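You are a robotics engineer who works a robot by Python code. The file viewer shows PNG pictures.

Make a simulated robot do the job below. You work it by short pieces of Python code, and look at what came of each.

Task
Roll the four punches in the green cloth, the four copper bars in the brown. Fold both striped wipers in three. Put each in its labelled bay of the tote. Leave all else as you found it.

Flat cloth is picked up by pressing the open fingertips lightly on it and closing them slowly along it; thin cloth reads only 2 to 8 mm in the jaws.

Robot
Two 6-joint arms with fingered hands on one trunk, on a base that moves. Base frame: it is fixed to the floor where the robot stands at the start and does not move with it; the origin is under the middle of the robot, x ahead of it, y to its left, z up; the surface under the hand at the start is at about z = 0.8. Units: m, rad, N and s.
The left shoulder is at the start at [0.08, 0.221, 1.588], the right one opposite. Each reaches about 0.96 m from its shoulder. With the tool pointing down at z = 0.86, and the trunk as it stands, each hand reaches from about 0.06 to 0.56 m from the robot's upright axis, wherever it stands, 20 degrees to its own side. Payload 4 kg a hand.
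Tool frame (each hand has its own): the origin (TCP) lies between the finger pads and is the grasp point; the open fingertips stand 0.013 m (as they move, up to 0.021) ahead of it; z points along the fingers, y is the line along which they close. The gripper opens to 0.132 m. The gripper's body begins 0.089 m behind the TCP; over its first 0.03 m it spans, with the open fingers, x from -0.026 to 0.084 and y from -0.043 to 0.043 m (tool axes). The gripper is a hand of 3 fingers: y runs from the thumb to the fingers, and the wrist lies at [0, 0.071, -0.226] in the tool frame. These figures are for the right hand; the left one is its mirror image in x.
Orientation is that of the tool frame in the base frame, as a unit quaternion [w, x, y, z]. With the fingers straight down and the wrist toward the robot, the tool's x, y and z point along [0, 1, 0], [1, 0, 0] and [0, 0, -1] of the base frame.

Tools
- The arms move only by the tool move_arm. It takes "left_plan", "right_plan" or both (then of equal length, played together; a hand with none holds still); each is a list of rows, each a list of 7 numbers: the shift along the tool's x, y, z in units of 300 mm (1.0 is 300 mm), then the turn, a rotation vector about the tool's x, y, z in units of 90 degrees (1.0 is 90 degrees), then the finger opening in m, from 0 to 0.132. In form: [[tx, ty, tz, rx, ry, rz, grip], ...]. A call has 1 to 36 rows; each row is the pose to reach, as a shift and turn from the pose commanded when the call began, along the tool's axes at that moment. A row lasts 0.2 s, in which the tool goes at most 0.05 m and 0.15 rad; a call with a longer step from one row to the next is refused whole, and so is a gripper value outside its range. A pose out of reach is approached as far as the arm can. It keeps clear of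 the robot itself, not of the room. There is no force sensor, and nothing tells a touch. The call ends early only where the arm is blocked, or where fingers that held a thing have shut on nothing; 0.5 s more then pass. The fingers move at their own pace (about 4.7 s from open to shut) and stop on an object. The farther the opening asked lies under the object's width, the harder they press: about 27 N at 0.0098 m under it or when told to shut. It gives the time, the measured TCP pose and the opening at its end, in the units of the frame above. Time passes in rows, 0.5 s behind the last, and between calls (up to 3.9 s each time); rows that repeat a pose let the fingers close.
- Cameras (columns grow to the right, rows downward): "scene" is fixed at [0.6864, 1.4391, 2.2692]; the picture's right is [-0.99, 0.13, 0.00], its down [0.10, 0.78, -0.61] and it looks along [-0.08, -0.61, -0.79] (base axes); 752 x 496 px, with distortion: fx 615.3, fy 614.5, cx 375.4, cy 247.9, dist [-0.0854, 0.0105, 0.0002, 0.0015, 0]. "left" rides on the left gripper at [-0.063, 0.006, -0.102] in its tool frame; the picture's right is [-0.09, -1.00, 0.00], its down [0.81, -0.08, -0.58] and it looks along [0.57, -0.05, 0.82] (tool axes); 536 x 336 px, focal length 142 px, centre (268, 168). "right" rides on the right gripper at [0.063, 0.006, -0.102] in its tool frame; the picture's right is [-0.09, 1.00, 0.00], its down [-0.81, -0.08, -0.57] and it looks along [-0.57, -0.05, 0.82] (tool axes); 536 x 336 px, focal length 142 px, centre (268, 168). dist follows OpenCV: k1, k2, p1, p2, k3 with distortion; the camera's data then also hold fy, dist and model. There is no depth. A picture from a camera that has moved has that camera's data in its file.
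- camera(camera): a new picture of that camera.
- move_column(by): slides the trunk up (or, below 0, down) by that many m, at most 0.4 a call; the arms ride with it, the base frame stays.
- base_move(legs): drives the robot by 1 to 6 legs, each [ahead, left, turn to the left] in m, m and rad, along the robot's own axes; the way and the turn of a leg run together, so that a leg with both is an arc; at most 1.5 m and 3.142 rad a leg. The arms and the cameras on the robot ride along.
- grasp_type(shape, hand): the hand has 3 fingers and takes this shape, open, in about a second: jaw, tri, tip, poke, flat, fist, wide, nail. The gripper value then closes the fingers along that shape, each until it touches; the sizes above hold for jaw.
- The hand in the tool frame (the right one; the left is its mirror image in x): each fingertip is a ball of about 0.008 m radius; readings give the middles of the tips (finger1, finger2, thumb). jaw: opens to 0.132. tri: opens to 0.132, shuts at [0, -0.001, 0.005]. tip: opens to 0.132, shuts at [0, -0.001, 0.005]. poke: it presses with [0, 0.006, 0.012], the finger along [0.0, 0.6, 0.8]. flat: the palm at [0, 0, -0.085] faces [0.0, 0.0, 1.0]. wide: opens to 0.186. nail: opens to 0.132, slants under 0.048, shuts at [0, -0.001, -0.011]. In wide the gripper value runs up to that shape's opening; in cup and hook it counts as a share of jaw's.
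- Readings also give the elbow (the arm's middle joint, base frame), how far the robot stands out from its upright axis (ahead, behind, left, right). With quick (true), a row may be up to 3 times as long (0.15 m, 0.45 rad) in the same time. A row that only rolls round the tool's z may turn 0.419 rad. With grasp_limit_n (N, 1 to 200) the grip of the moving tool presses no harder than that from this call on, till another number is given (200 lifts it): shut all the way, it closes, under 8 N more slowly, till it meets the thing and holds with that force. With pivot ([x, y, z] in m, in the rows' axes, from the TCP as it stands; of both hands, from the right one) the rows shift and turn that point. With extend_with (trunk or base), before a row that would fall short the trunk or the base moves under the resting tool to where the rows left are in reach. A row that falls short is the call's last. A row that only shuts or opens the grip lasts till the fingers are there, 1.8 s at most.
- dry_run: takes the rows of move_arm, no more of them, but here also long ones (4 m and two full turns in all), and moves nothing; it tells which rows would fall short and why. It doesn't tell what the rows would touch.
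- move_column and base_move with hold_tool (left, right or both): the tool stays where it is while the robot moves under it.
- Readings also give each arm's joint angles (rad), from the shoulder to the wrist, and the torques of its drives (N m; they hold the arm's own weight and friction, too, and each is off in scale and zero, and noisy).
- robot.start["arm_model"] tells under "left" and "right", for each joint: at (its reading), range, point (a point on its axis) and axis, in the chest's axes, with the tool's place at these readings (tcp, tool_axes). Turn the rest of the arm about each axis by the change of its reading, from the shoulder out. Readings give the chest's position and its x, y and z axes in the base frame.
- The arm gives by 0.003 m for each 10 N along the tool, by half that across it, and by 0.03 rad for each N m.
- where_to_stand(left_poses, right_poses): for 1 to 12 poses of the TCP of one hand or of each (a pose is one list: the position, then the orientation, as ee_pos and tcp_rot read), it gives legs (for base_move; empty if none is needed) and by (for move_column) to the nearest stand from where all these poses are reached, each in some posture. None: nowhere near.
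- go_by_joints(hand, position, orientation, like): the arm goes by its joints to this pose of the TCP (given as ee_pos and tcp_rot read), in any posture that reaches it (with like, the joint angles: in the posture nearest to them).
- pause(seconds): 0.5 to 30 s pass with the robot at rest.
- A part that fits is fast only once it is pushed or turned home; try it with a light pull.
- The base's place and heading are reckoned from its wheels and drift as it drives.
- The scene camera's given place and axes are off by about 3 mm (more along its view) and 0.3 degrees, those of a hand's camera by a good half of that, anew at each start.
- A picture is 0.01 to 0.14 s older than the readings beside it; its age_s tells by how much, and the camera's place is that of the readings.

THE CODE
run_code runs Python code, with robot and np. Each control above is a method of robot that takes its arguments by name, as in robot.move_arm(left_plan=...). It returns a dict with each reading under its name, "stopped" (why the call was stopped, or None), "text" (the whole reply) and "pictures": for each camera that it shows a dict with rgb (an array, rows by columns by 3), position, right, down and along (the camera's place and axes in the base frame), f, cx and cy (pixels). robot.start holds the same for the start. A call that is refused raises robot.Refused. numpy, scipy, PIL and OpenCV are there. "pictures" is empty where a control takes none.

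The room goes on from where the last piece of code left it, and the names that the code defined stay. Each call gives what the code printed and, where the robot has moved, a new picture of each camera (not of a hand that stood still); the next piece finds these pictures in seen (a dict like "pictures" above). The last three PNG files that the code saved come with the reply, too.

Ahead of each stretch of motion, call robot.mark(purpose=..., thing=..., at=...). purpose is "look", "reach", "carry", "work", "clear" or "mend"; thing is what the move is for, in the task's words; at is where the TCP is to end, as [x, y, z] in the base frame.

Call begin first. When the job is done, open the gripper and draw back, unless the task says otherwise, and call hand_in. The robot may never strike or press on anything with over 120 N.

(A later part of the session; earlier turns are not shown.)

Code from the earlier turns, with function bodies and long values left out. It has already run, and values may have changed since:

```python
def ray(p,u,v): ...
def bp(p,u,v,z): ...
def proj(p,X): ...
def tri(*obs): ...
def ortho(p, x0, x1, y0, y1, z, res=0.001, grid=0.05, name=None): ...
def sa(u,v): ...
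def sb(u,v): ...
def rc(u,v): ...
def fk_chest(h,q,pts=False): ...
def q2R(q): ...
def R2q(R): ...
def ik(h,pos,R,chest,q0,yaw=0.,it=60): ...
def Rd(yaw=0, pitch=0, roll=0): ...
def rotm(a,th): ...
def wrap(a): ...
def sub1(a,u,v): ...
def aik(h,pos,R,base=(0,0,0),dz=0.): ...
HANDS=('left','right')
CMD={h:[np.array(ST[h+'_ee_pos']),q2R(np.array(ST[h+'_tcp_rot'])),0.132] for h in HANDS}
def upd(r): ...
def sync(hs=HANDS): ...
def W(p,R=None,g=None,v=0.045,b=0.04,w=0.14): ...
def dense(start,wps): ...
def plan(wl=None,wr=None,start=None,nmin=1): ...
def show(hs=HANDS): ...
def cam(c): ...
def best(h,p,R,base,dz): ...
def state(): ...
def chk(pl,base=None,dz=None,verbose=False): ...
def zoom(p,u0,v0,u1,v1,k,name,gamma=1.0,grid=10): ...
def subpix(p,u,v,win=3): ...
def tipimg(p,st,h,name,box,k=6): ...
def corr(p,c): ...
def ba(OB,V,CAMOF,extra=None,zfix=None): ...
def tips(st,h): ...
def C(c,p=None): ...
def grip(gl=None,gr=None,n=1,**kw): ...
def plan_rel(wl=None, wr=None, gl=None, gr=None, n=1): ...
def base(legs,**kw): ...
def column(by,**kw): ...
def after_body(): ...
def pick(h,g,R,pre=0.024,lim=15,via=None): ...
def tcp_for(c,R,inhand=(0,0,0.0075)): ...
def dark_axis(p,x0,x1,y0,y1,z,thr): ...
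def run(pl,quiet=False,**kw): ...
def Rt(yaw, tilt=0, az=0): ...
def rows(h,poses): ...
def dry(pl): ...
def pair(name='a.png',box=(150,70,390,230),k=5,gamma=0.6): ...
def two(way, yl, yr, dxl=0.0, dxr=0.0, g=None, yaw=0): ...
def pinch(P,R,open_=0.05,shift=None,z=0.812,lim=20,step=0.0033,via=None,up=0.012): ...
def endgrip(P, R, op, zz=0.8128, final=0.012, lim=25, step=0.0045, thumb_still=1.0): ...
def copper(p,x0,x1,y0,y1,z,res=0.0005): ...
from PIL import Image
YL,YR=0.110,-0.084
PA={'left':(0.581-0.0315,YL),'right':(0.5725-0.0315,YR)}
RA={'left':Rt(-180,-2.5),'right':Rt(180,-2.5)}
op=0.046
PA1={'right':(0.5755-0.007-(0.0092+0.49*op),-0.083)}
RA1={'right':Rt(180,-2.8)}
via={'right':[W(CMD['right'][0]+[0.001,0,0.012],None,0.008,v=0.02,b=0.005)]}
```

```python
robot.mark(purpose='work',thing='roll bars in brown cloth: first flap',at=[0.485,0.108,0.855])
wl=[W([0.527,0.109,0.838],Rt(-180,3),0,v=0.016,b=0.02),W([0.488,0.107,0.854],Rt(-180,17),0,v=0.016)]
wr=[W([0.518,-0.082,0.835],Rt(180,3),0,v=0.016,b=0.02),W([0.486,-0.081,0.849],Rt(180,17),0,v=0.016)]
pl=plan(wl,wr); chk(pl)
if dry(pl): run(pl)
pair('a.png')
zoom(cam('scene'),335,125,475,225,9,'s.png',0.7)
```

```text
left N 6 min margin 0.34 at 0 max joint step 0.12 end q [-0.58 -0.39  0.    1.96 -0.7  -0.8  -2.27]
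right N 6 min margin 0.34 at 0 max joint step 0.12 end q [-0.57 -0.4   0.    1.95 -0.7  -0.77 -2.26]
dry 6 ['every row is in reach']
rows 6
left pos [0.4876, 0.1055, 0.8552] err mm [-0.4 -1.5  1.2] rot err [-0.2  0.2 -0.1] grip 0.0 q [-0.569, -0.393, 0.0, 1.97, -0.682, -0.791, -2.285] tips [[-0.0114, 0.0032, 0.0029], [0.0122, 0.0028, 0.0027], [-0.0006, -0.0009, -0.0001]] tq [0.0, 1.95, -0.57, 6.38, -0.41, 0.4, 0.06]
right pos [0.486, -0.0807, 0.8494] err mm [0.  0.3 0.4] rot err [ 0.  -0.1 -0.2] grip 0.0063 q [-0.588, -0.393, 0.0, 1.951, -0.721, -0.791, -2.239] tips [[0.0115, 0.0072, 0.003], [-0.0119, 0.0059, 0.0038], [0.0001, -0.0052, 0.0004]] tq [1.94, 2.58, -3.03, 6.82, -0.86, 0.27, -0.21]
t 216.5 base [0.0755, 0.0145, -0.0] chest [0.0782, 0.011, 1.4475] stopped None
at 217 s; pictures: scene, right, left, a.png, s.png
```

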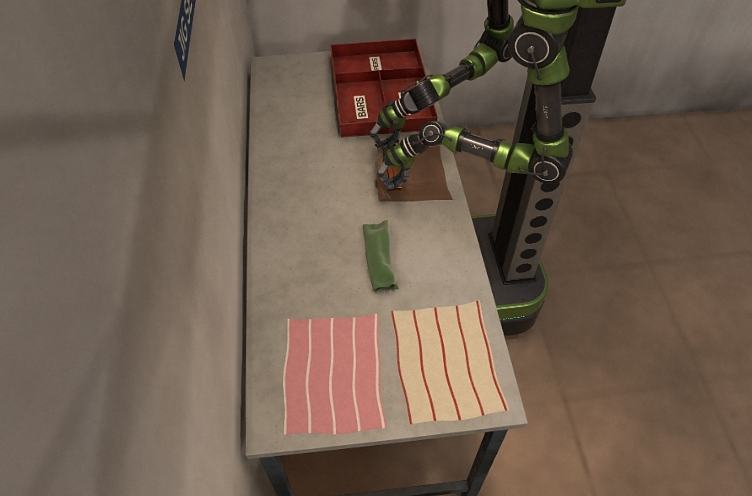

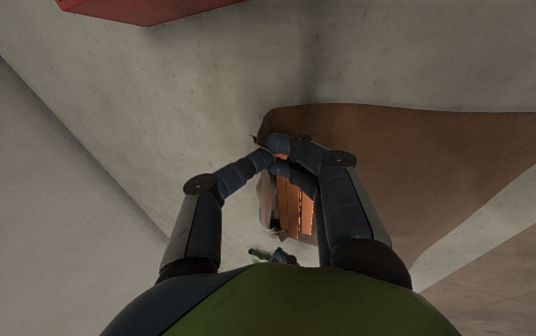

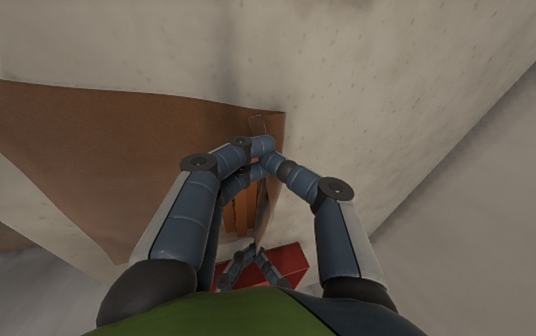

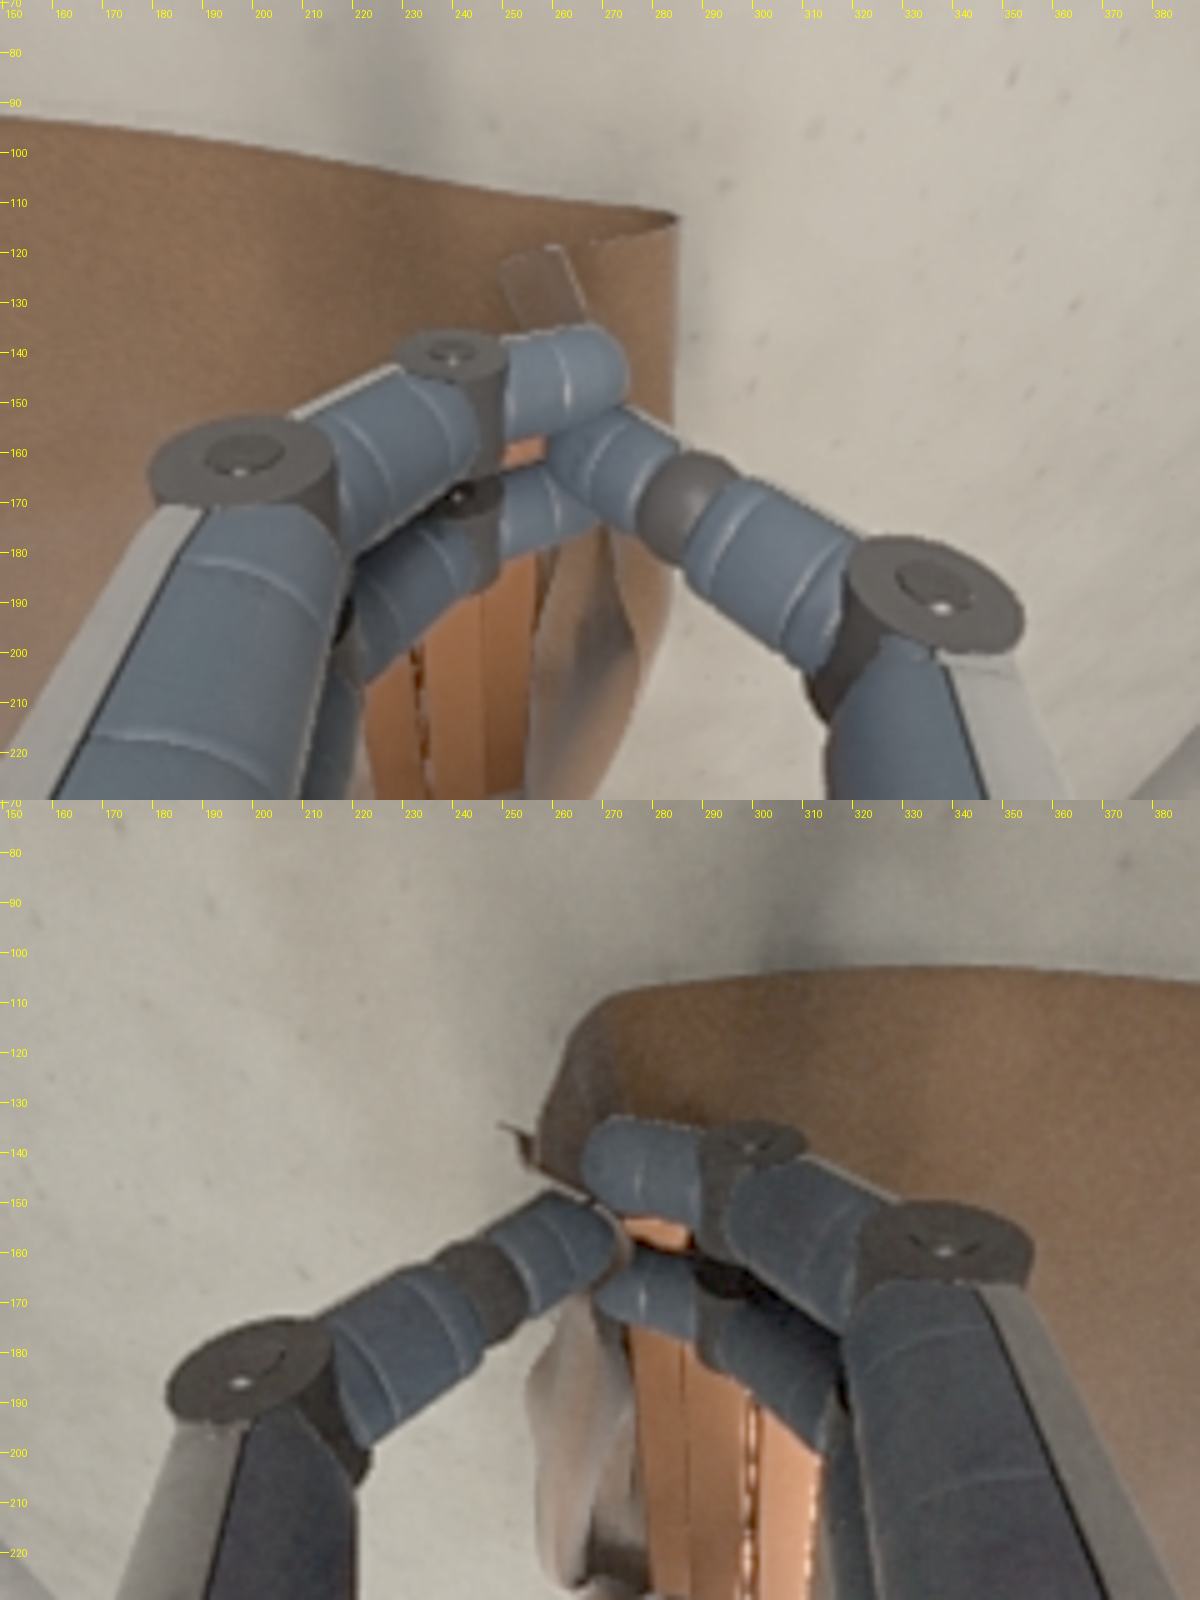

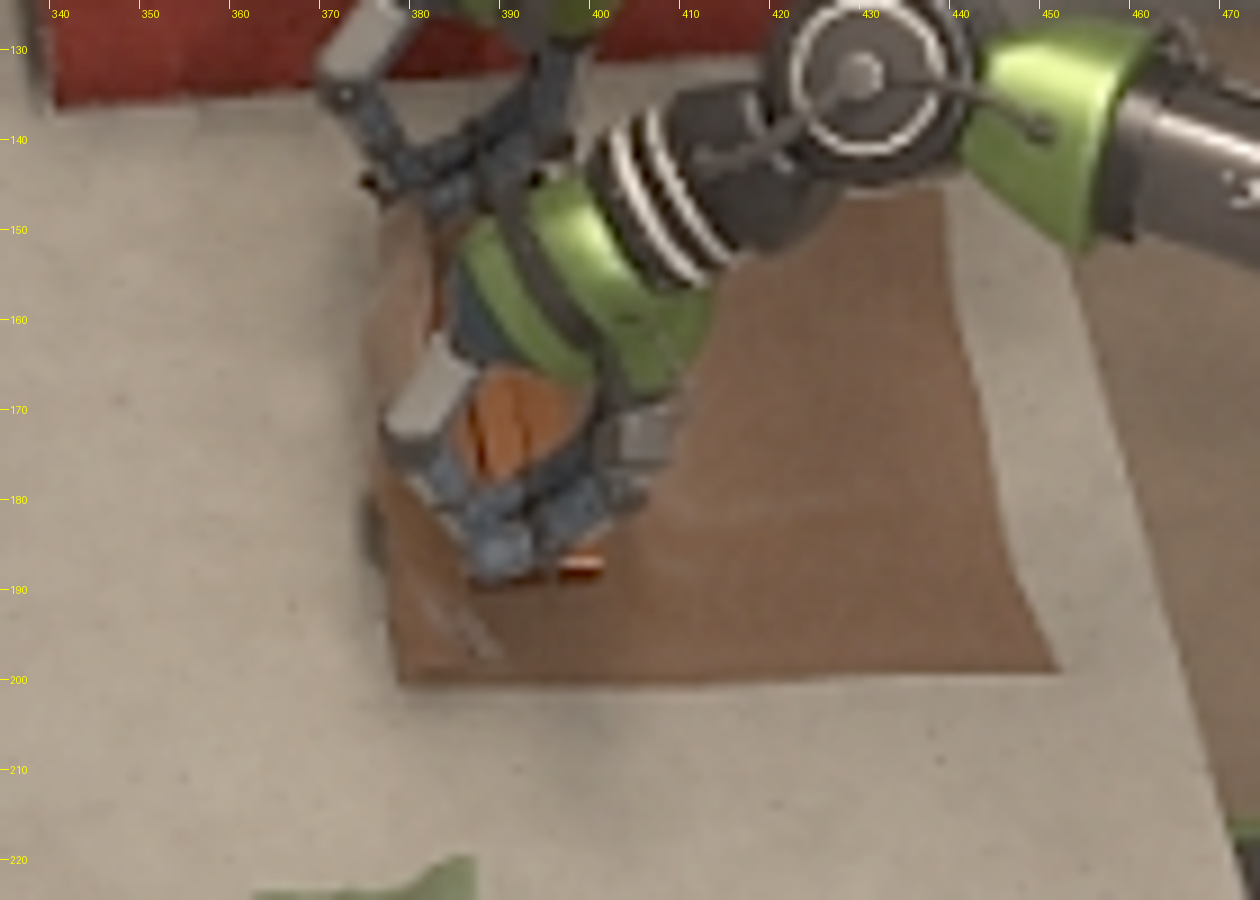

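```python
ortho(C('left',cam('left')),0.40,0.58,-0.13,0.17,0.806,0.00025,0.02,'l.png')
ortho(C('right',cam('right')),0.40,0.58,-0.13,0.17,0.815,0.00025,0.02,'r.png')
ims=[zoom(cam(h),200,95,340,275,6,None,0.6) for h in HANDS]
M=Image.new('RGB',(ims[0].width*2,ims[0].height)); M.paste(ims[0],(0,0)); M.paste(ims[1],(ims[0].width,0)); M.save('a.png')
```

```text
at 217 s; pictures: l.png, r.png, a.png
```

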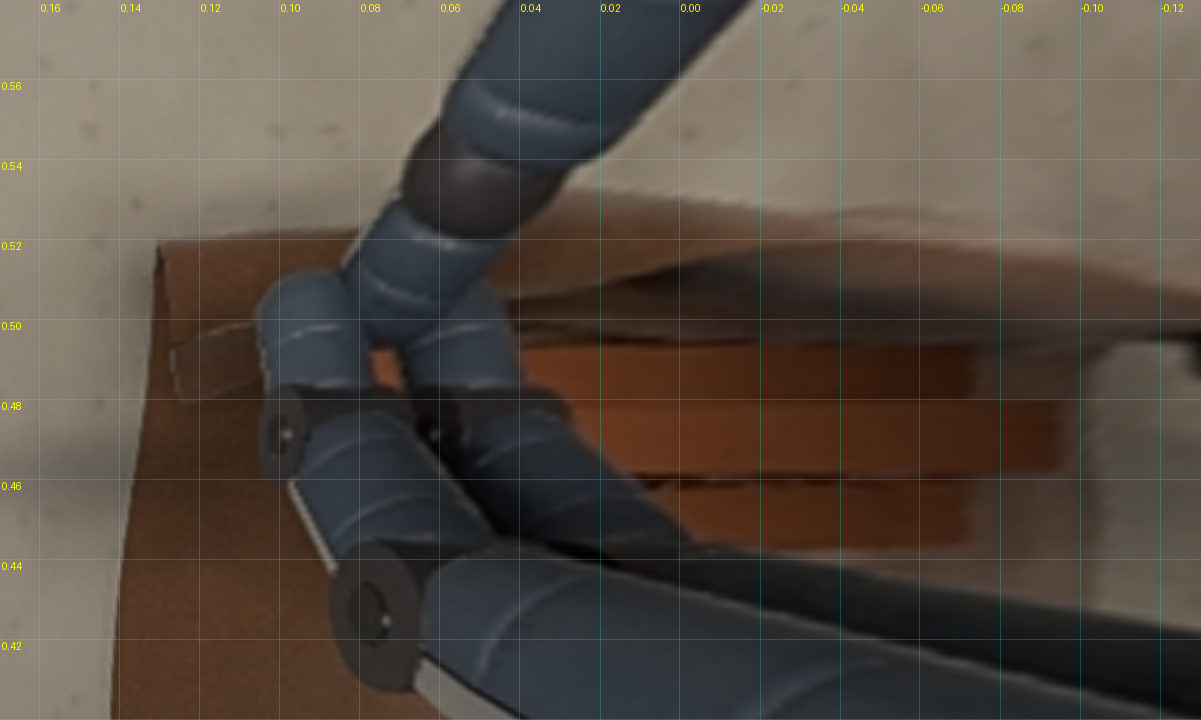

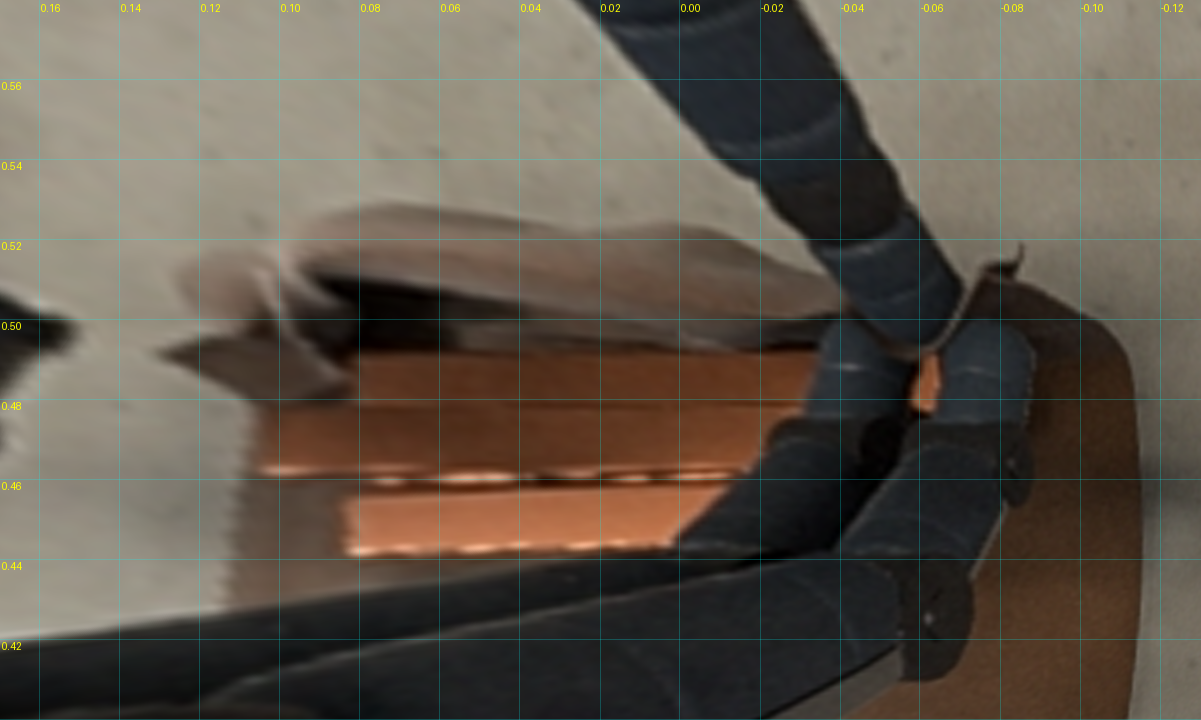

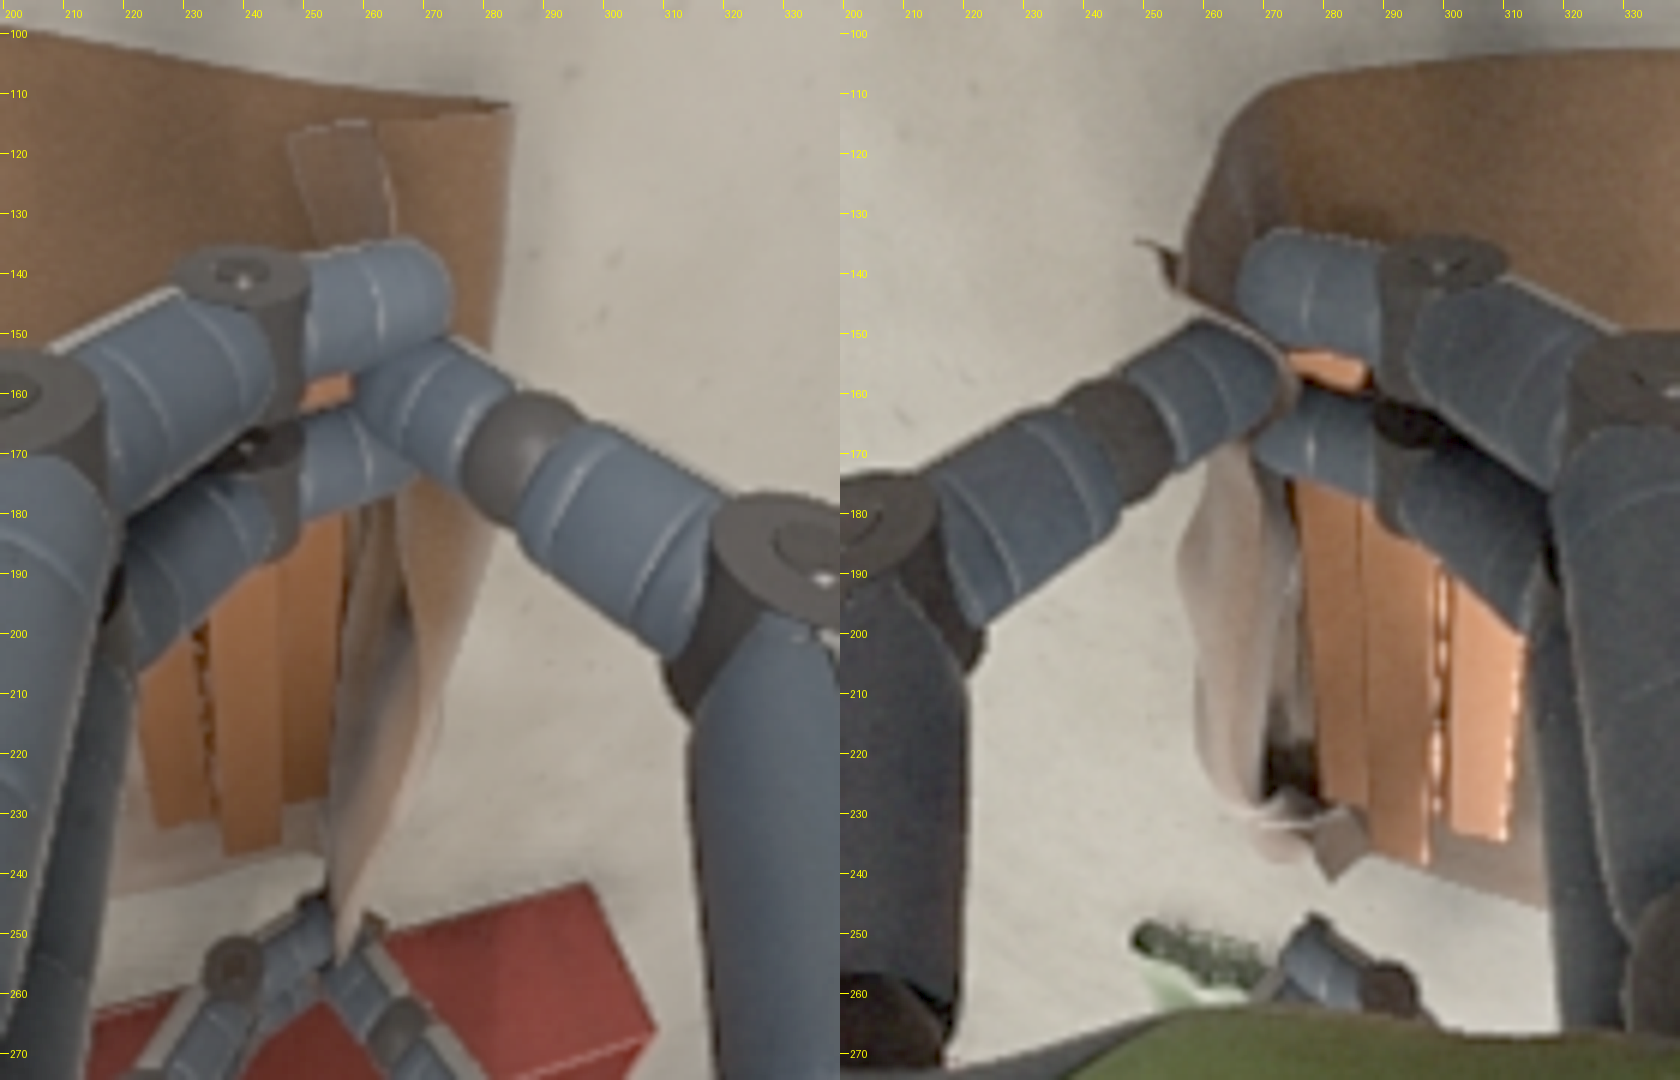

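```python
pL=C('left',cam('left')); pR=C('right',cam('right')); pS=C('scene',cam('scene'))
a=zoom(pL,230,100,300,160,14,None,0.6,5); b=zoom(pR,255,205,305,255,17,None,0.6,5)
M=Image.new('RGB',(a.width+b.width,max(a.height,b.height))); M.paste(a,(0,0)); M.paste(b,(a.width,0)); M.save('a.png')
zoom(pS,365,170,410,210,22,'s.png',0.7,5)
```

```text
at 217 s; pictures: a.png, s.png
```

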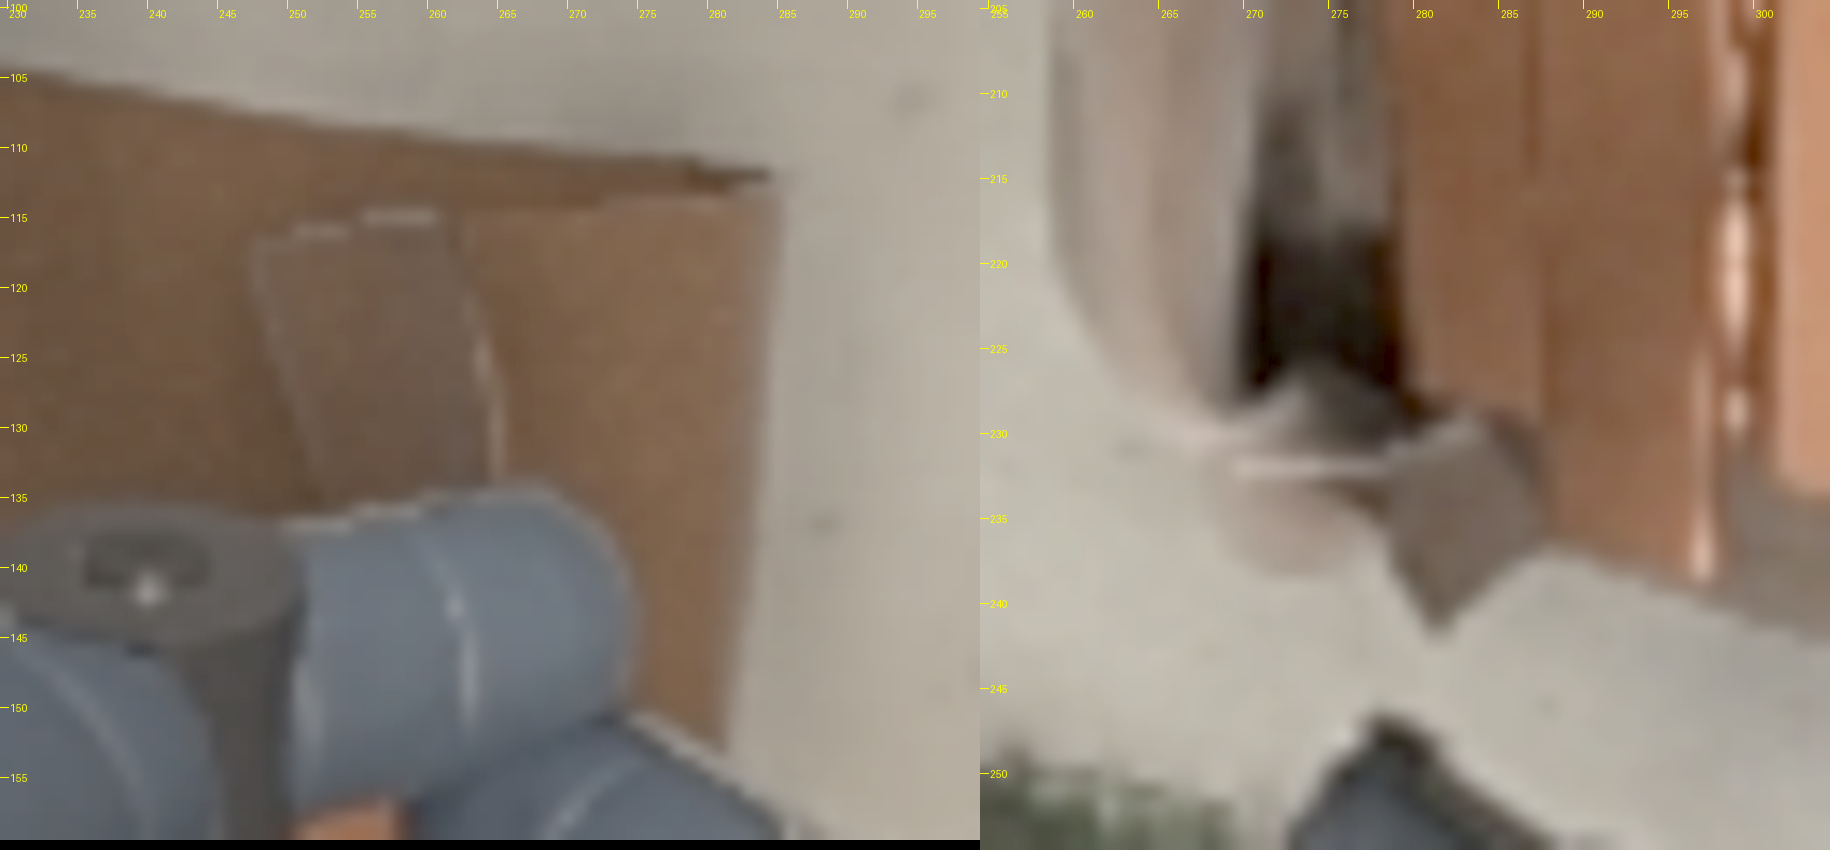

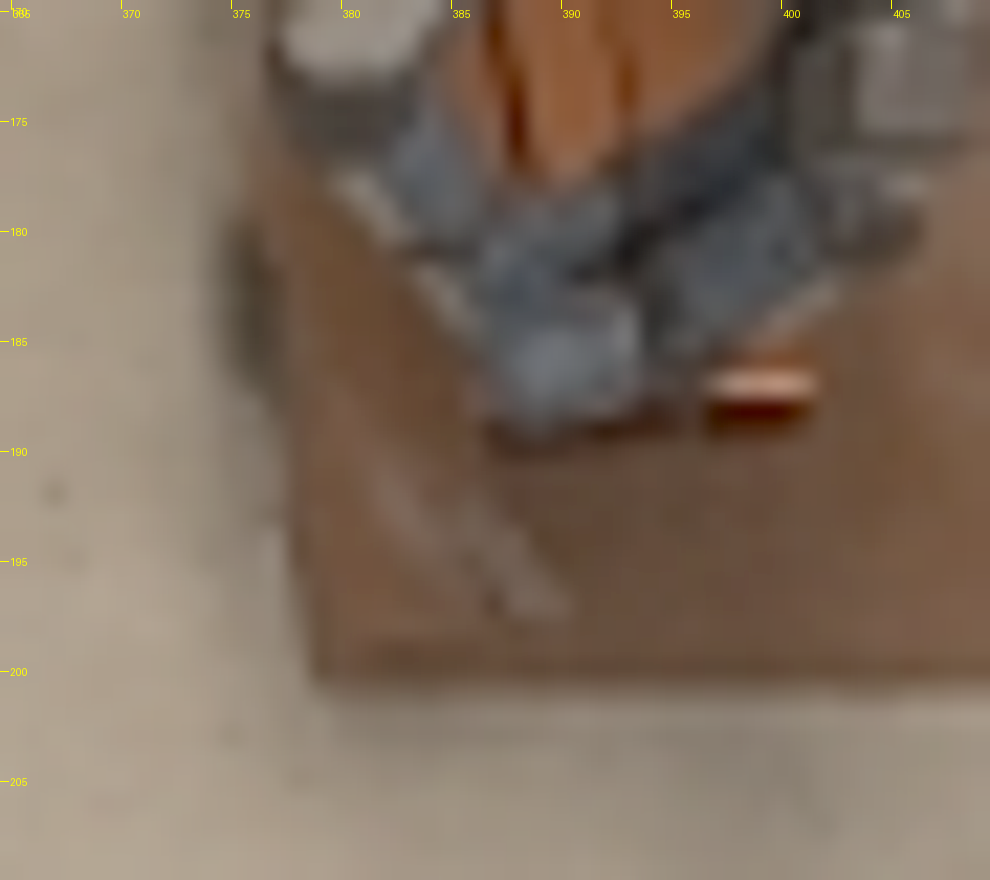

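```python
print(tri((pL,261.5,114.8),(pR,281.3,242)))
print(tri((pL,247.3,116.8),(pR,287.5,236.5)))
print(tri((pL,247.3,116.8),(pS,390,197.3)))
print(tri((pL,285,112.5),(pS,378.7,200.5)), bp(pL,285,112.5,0.803))
for X in ([0.49,0.13,0.825],[0.48,0.127,0.81]): print(proj(pS,X),proj(pL,X),proj(pR,X))
```

```text
(array([0.4911, 0.1298, 0.8154]), [0.0002, 0.0002])
(array([0.4803, 0.1245, 0.8046]), [0.001, 0.001])
(array([0.4781, 0.1264, 0.8104]), [0.0001, 0.0001])
(array([0.5165, 0.1319, 0.8083]), [0.0018, 0.0018]) [0.5205 0.1292 0.803 ]
[386.498  195.3833] [263.2286 117.6799] [280.8311 247.2624]
[389.4106 197.5868] [249.0577 115.9924] [287.6931 239.9653]
at 217 s; pictures: none, as the robot has not moved
```

```python
robot.mark(purpose='mend',thing='left corner of brown cloth',at=[0.496,0.113,0.816])
r=pinch({'left':(0.488,0.113)},{'left':Rt(-180,-3.5)},open_=0.029,shift={'left':(0.007,0)},z=0.8152,up=0.018)
pair('a.png')
```

```text
rows 18
left pos [0.4946, 0.1118, 0.8152] err mm [-0.4 -1.2  0. ] rot err [-0.3  0.2  0. ] grip 0.0048 q [-0.401, -0.202, 0.0, 1.805, -0.269, -1.023, -2.667] tips [[-0.0124, 0.0048, 0.0031], [0.012, 0.0059, 0.0032], [-0.0004, -0.0041, -0.0001]] tq [0.38, 5.16, -0.97, 6.73, -0.32, 0.4, 0.17]
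t 222.2 base [0.0755, 0.0145, -0.0] chest [0.0784, 0.0109, 1.4475] stopped None
at 222 s; pictures: scene, left, a.png
```

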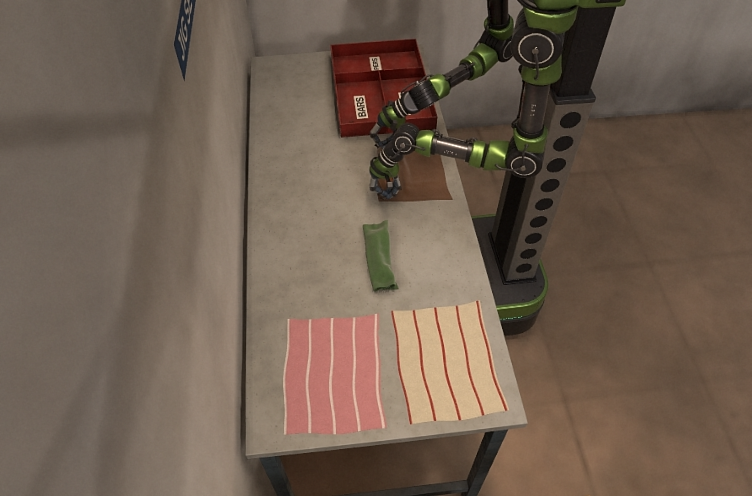

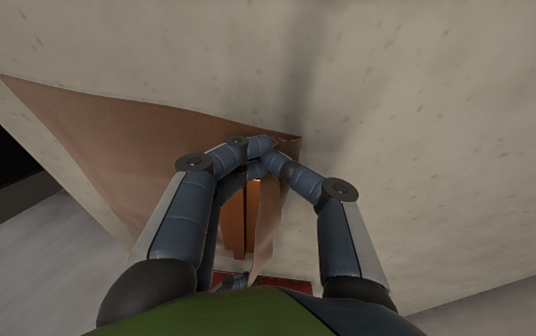

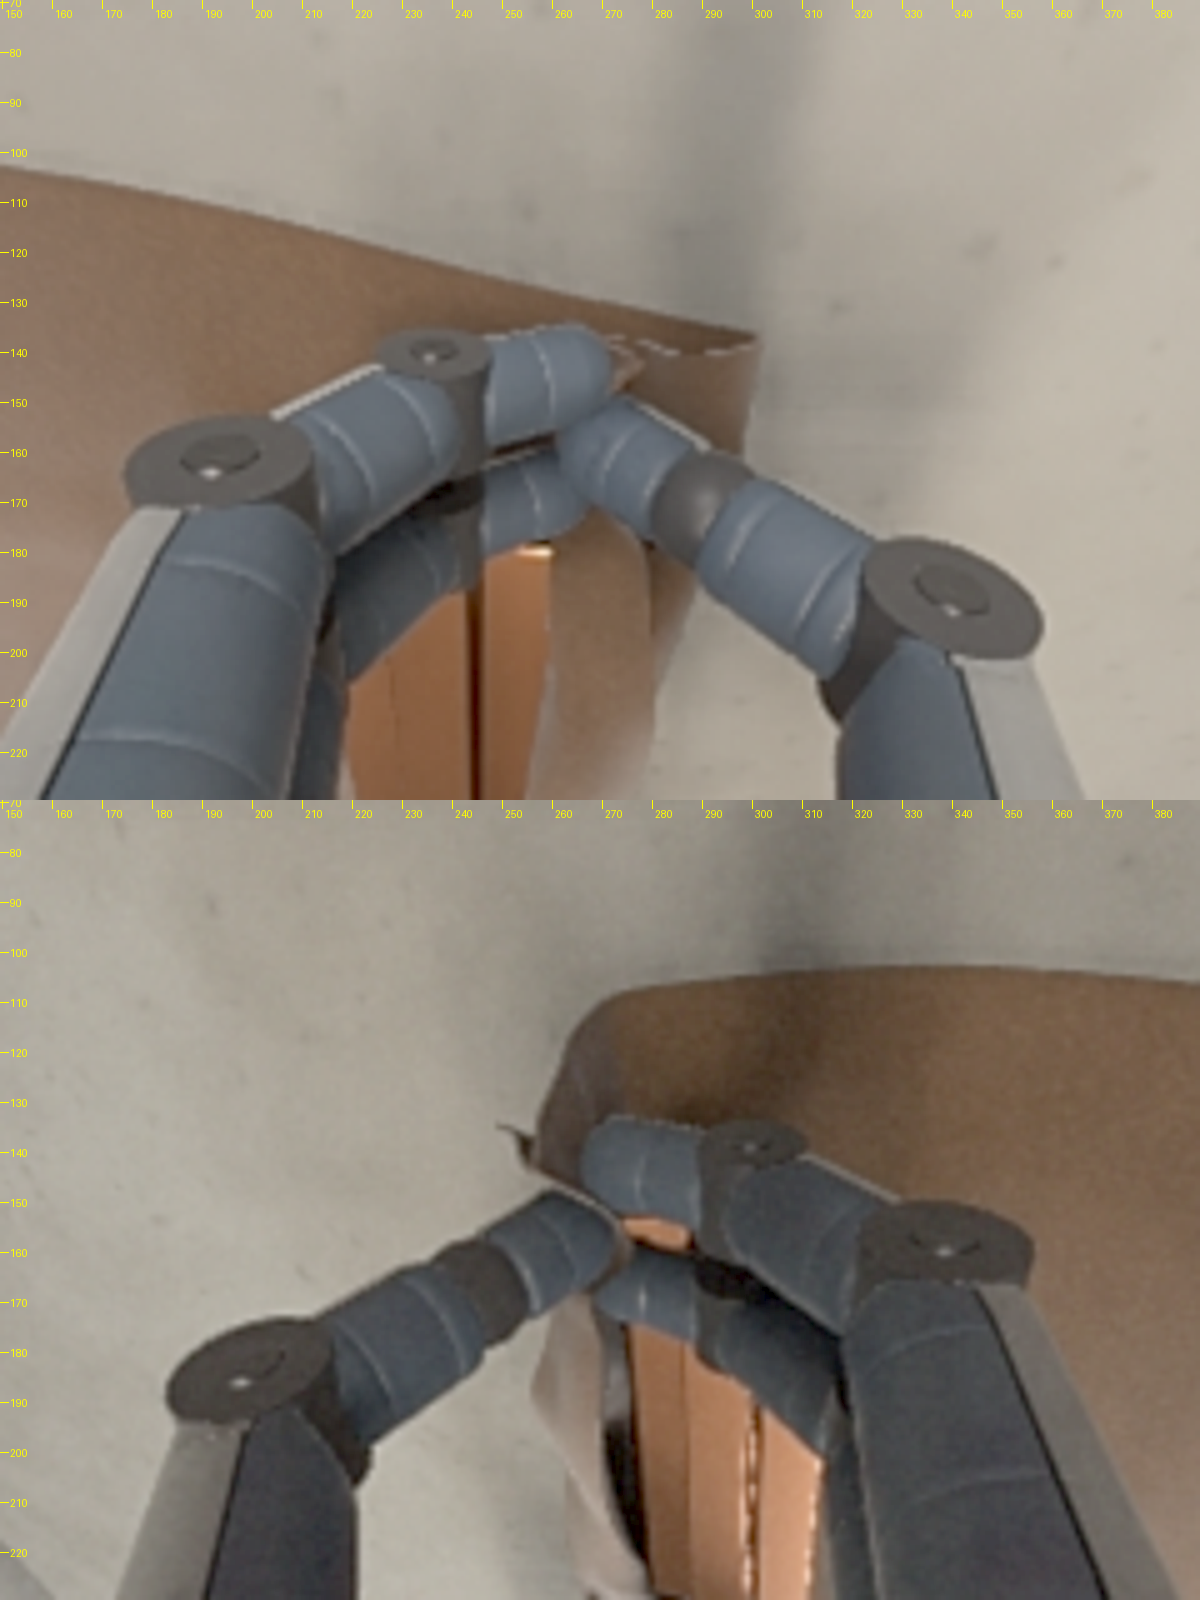

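```python
robot.mark(purpose='work',thing='roll bars in brown cloth: first flap',at=[0.47,0.108,0.846])
wl=[W([0.495,0.112,0.842],Rt(-180,8),0,v=0.014,b=0.012),W([0.472,0.109,0.847],Rt(-180,25),0,v=0.014)]
wr=[W([0.472,-0.081,0.847],Rt(180,25),0,v=0.014)]
pl=plan(wl,wr); chk(pl)
if dry(pl): run(pl)
pair('a.png')
```

```text
left N 6 min margin 0.38 at 0 max joint step 0.22 end q [-0.69 -0.47  0.    1.93 -1.03 -0.73 -1.92]
right N 6 min margin 0.61 at 0 max joint step 0.08 end q [-0.67 -0.47  0.    1.94 -1.03 -0.72 -1.92]
dry 6 ['every row is in reach']
rows 6
left pos [0.4717, 0.1084, 0.8473] err mm [-0.3 -0.6  0.3] rot err [-0.1 -0.1  0.2] grip 0.0039 q [-0.675, -0.476, 0.0, 1.937, -1.031, -0.724, -1.916] tips [[-0.0124, 0.0048, 0.0031], [0.0124, 0.0049, 0.0034], [-0.0004, -0.0041, -0.0001]] tq [-0.24, -0.01, -0.43, 6.17, -0.66, 0.34, 0.09]
right pos [0.4717, -0.0804, 0.8475] err mm [-0.3  0.6  0.5] rot err [0.1 0.1 0.1] grip 0.0063 q [-0.693, -0.466, 0.0, 1.934, -1.026, -0.742, -1.92] tips [[0.0115, 0.0072, 0.003], [-0.0119, 0.0059, 0.0038], [0.0001, -0.0052, 0.0004]] tq [1.38, 0.39, -3.04, 7.06, -1.08, 0.05, -0.19]
t 224.2 base [0.0755, 0.0145, -0.0] chest [0.0778, 0.0111, 1.4475] stopped None
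at 224 s; pictures: scene, right, left, a.png
```

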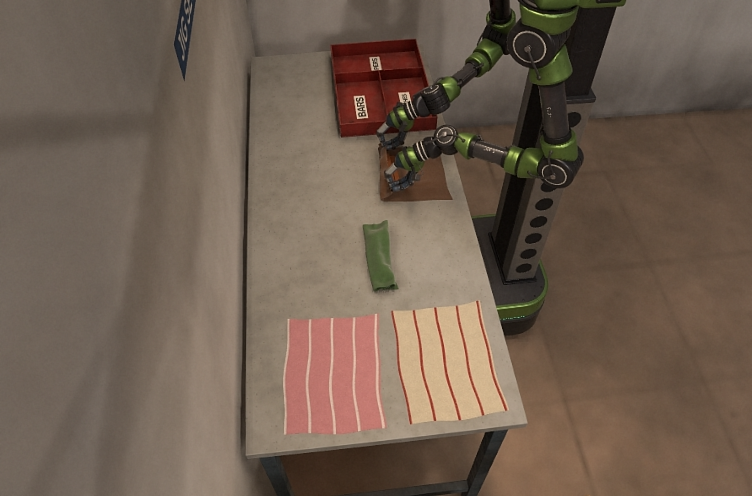

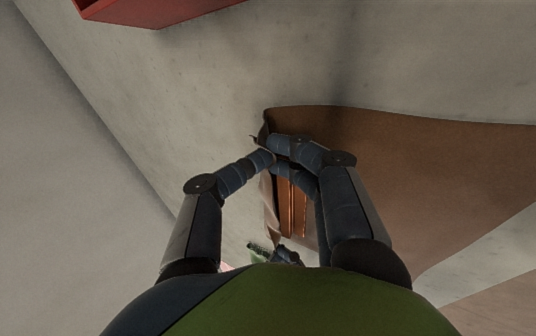

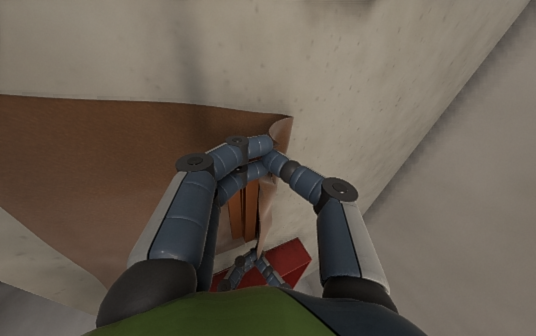

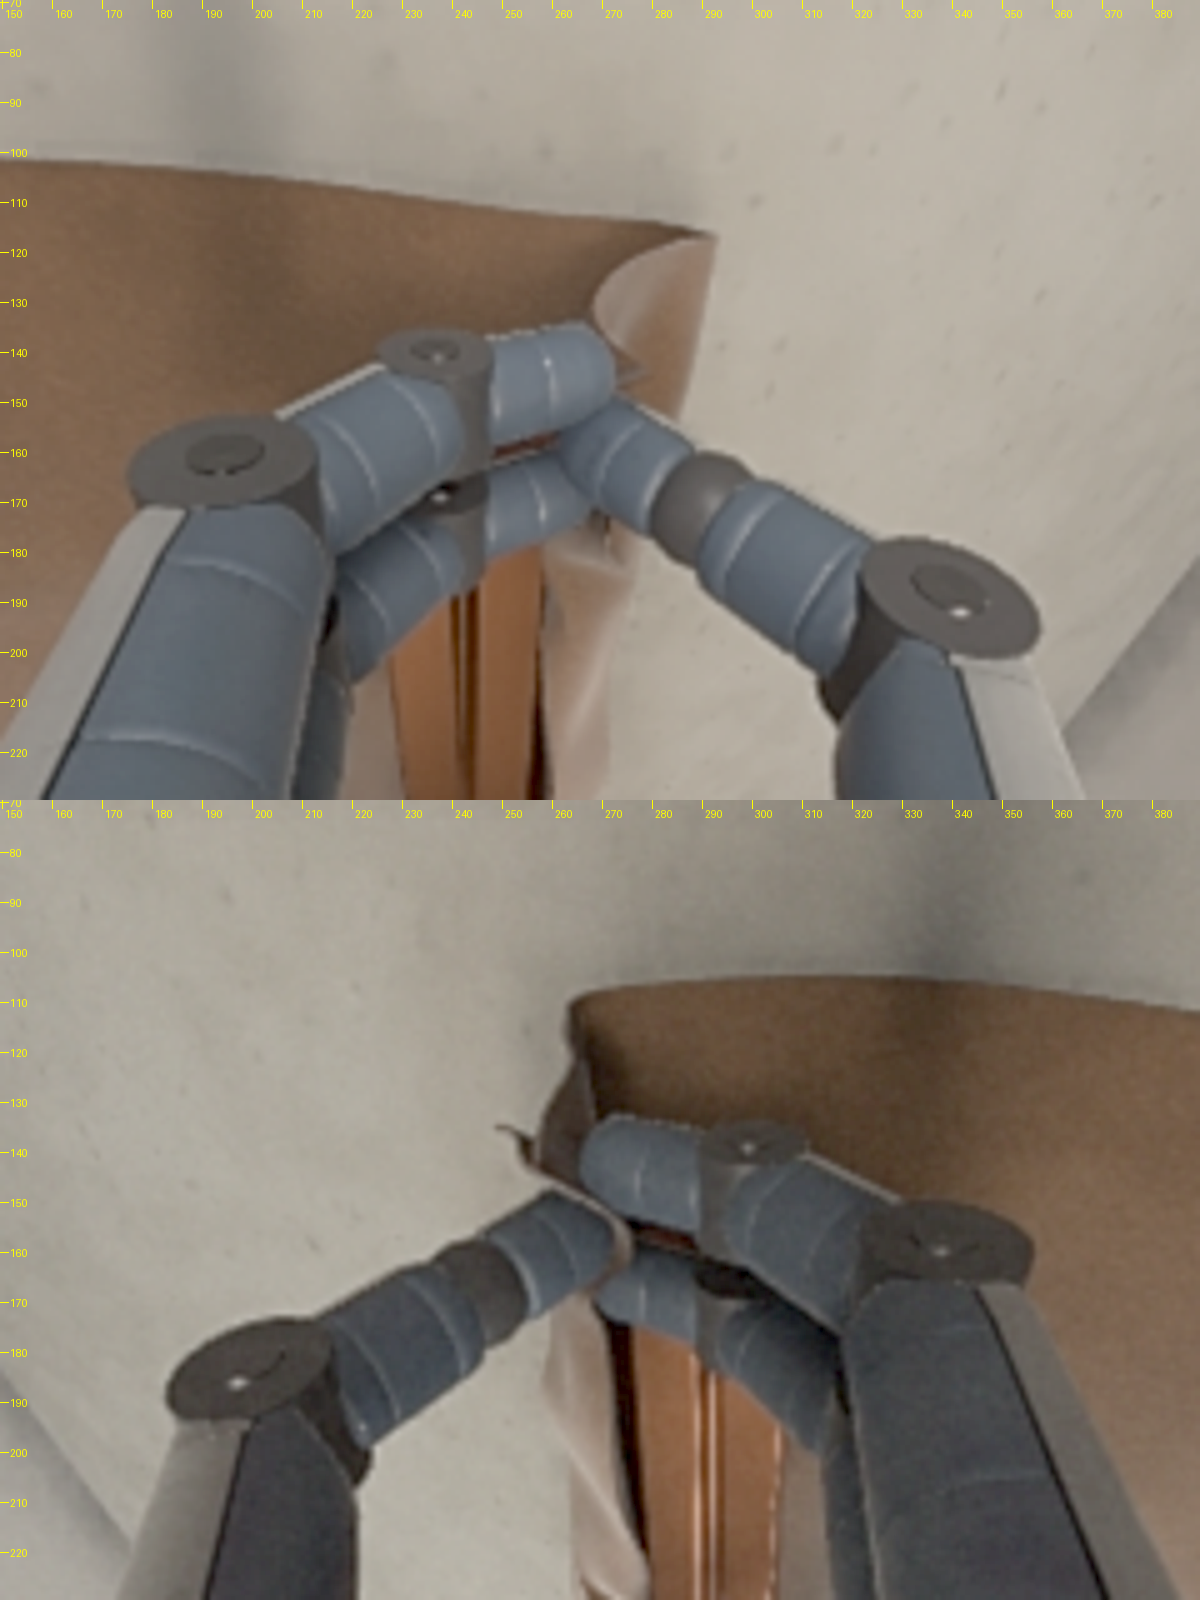

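```python
robot.mark(purpose='work',thing='roll bars in brown cloth: first flap',at=[0.435,0.109,0.828])
wl=[W([0.448,0.110,0.842],Rt(-180,33),0,v=0.014,b=0.012),W([0.434,0.110,0.828],Rt(-180,38),0,v=0.012)]
wr=[W([0.451,-0.082,0.841],Rt(180,33),0,v=0.014,b=0.012),W([0.438,-0.083,0.828],Rt(180,38),0,v=0.012)]
pl=plan(wl,wr); chk(pl)
if dry(pl): run(pl)
pair('a.png',box=(170,80,370,270),k=4)
zoom(cam('scene'),335,125,475,225,9,'s.png',0.7)
```

```text
left N 5 min margin 0.61 at 4 max joint step 0.18 end q [-0.99 -0.54  0.    1.79 -1.54 -0.96 -1.32]
right N 5 min margin 0.60 at 4 max joint step 0.18 end q [-0.96 -0.55  0.    1.79 -1.55 -0.93 -1.32]
dry 5 ['every row is in reach']
rows 5
left pos [0.4333, 0.1093, 0.8288] err mm [-0.7 -0.7  0.8] rot err [-0.1 -0.1  0.2] grip 0.0033 q [-0.988, -0.552, 0.0, 1.798, -1.541, -0.96, -1.314] tips [[-0.0124, 0.0048, 0.0031], [0.0124, 0.0049, 0.0034], [0.0003, -0.0021, -0.0008]] tq [-0.39, -2.18, -0.75, 5.65, -0.98, -0.36, 0.12]
right pos [0.4378, -0.0831, 0.828] err mm [-0.2 -0.1  0. ] rot err [-0.   0.1 -0. ] grip 0.0063 q [-0.976, -0.539, 0.0, 1.789, -1.538, -0.946, -1.326] tips [[0.0115, 0.0072, 0.003], [-0.0119, 0.0059, 0.0038], [-0.0005, -0.0047, -0.0002]] tq [1.58, -1.07, -3.0, 6.01, -1.07, -0.39, -0.26]
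t 226.0 base [0.0755, 0.0145, -0.0] chest [0.0777, 0.0112, 1.4475] stopped None
at 226 s; pictures: scene, right, left, a.png, s.png
```

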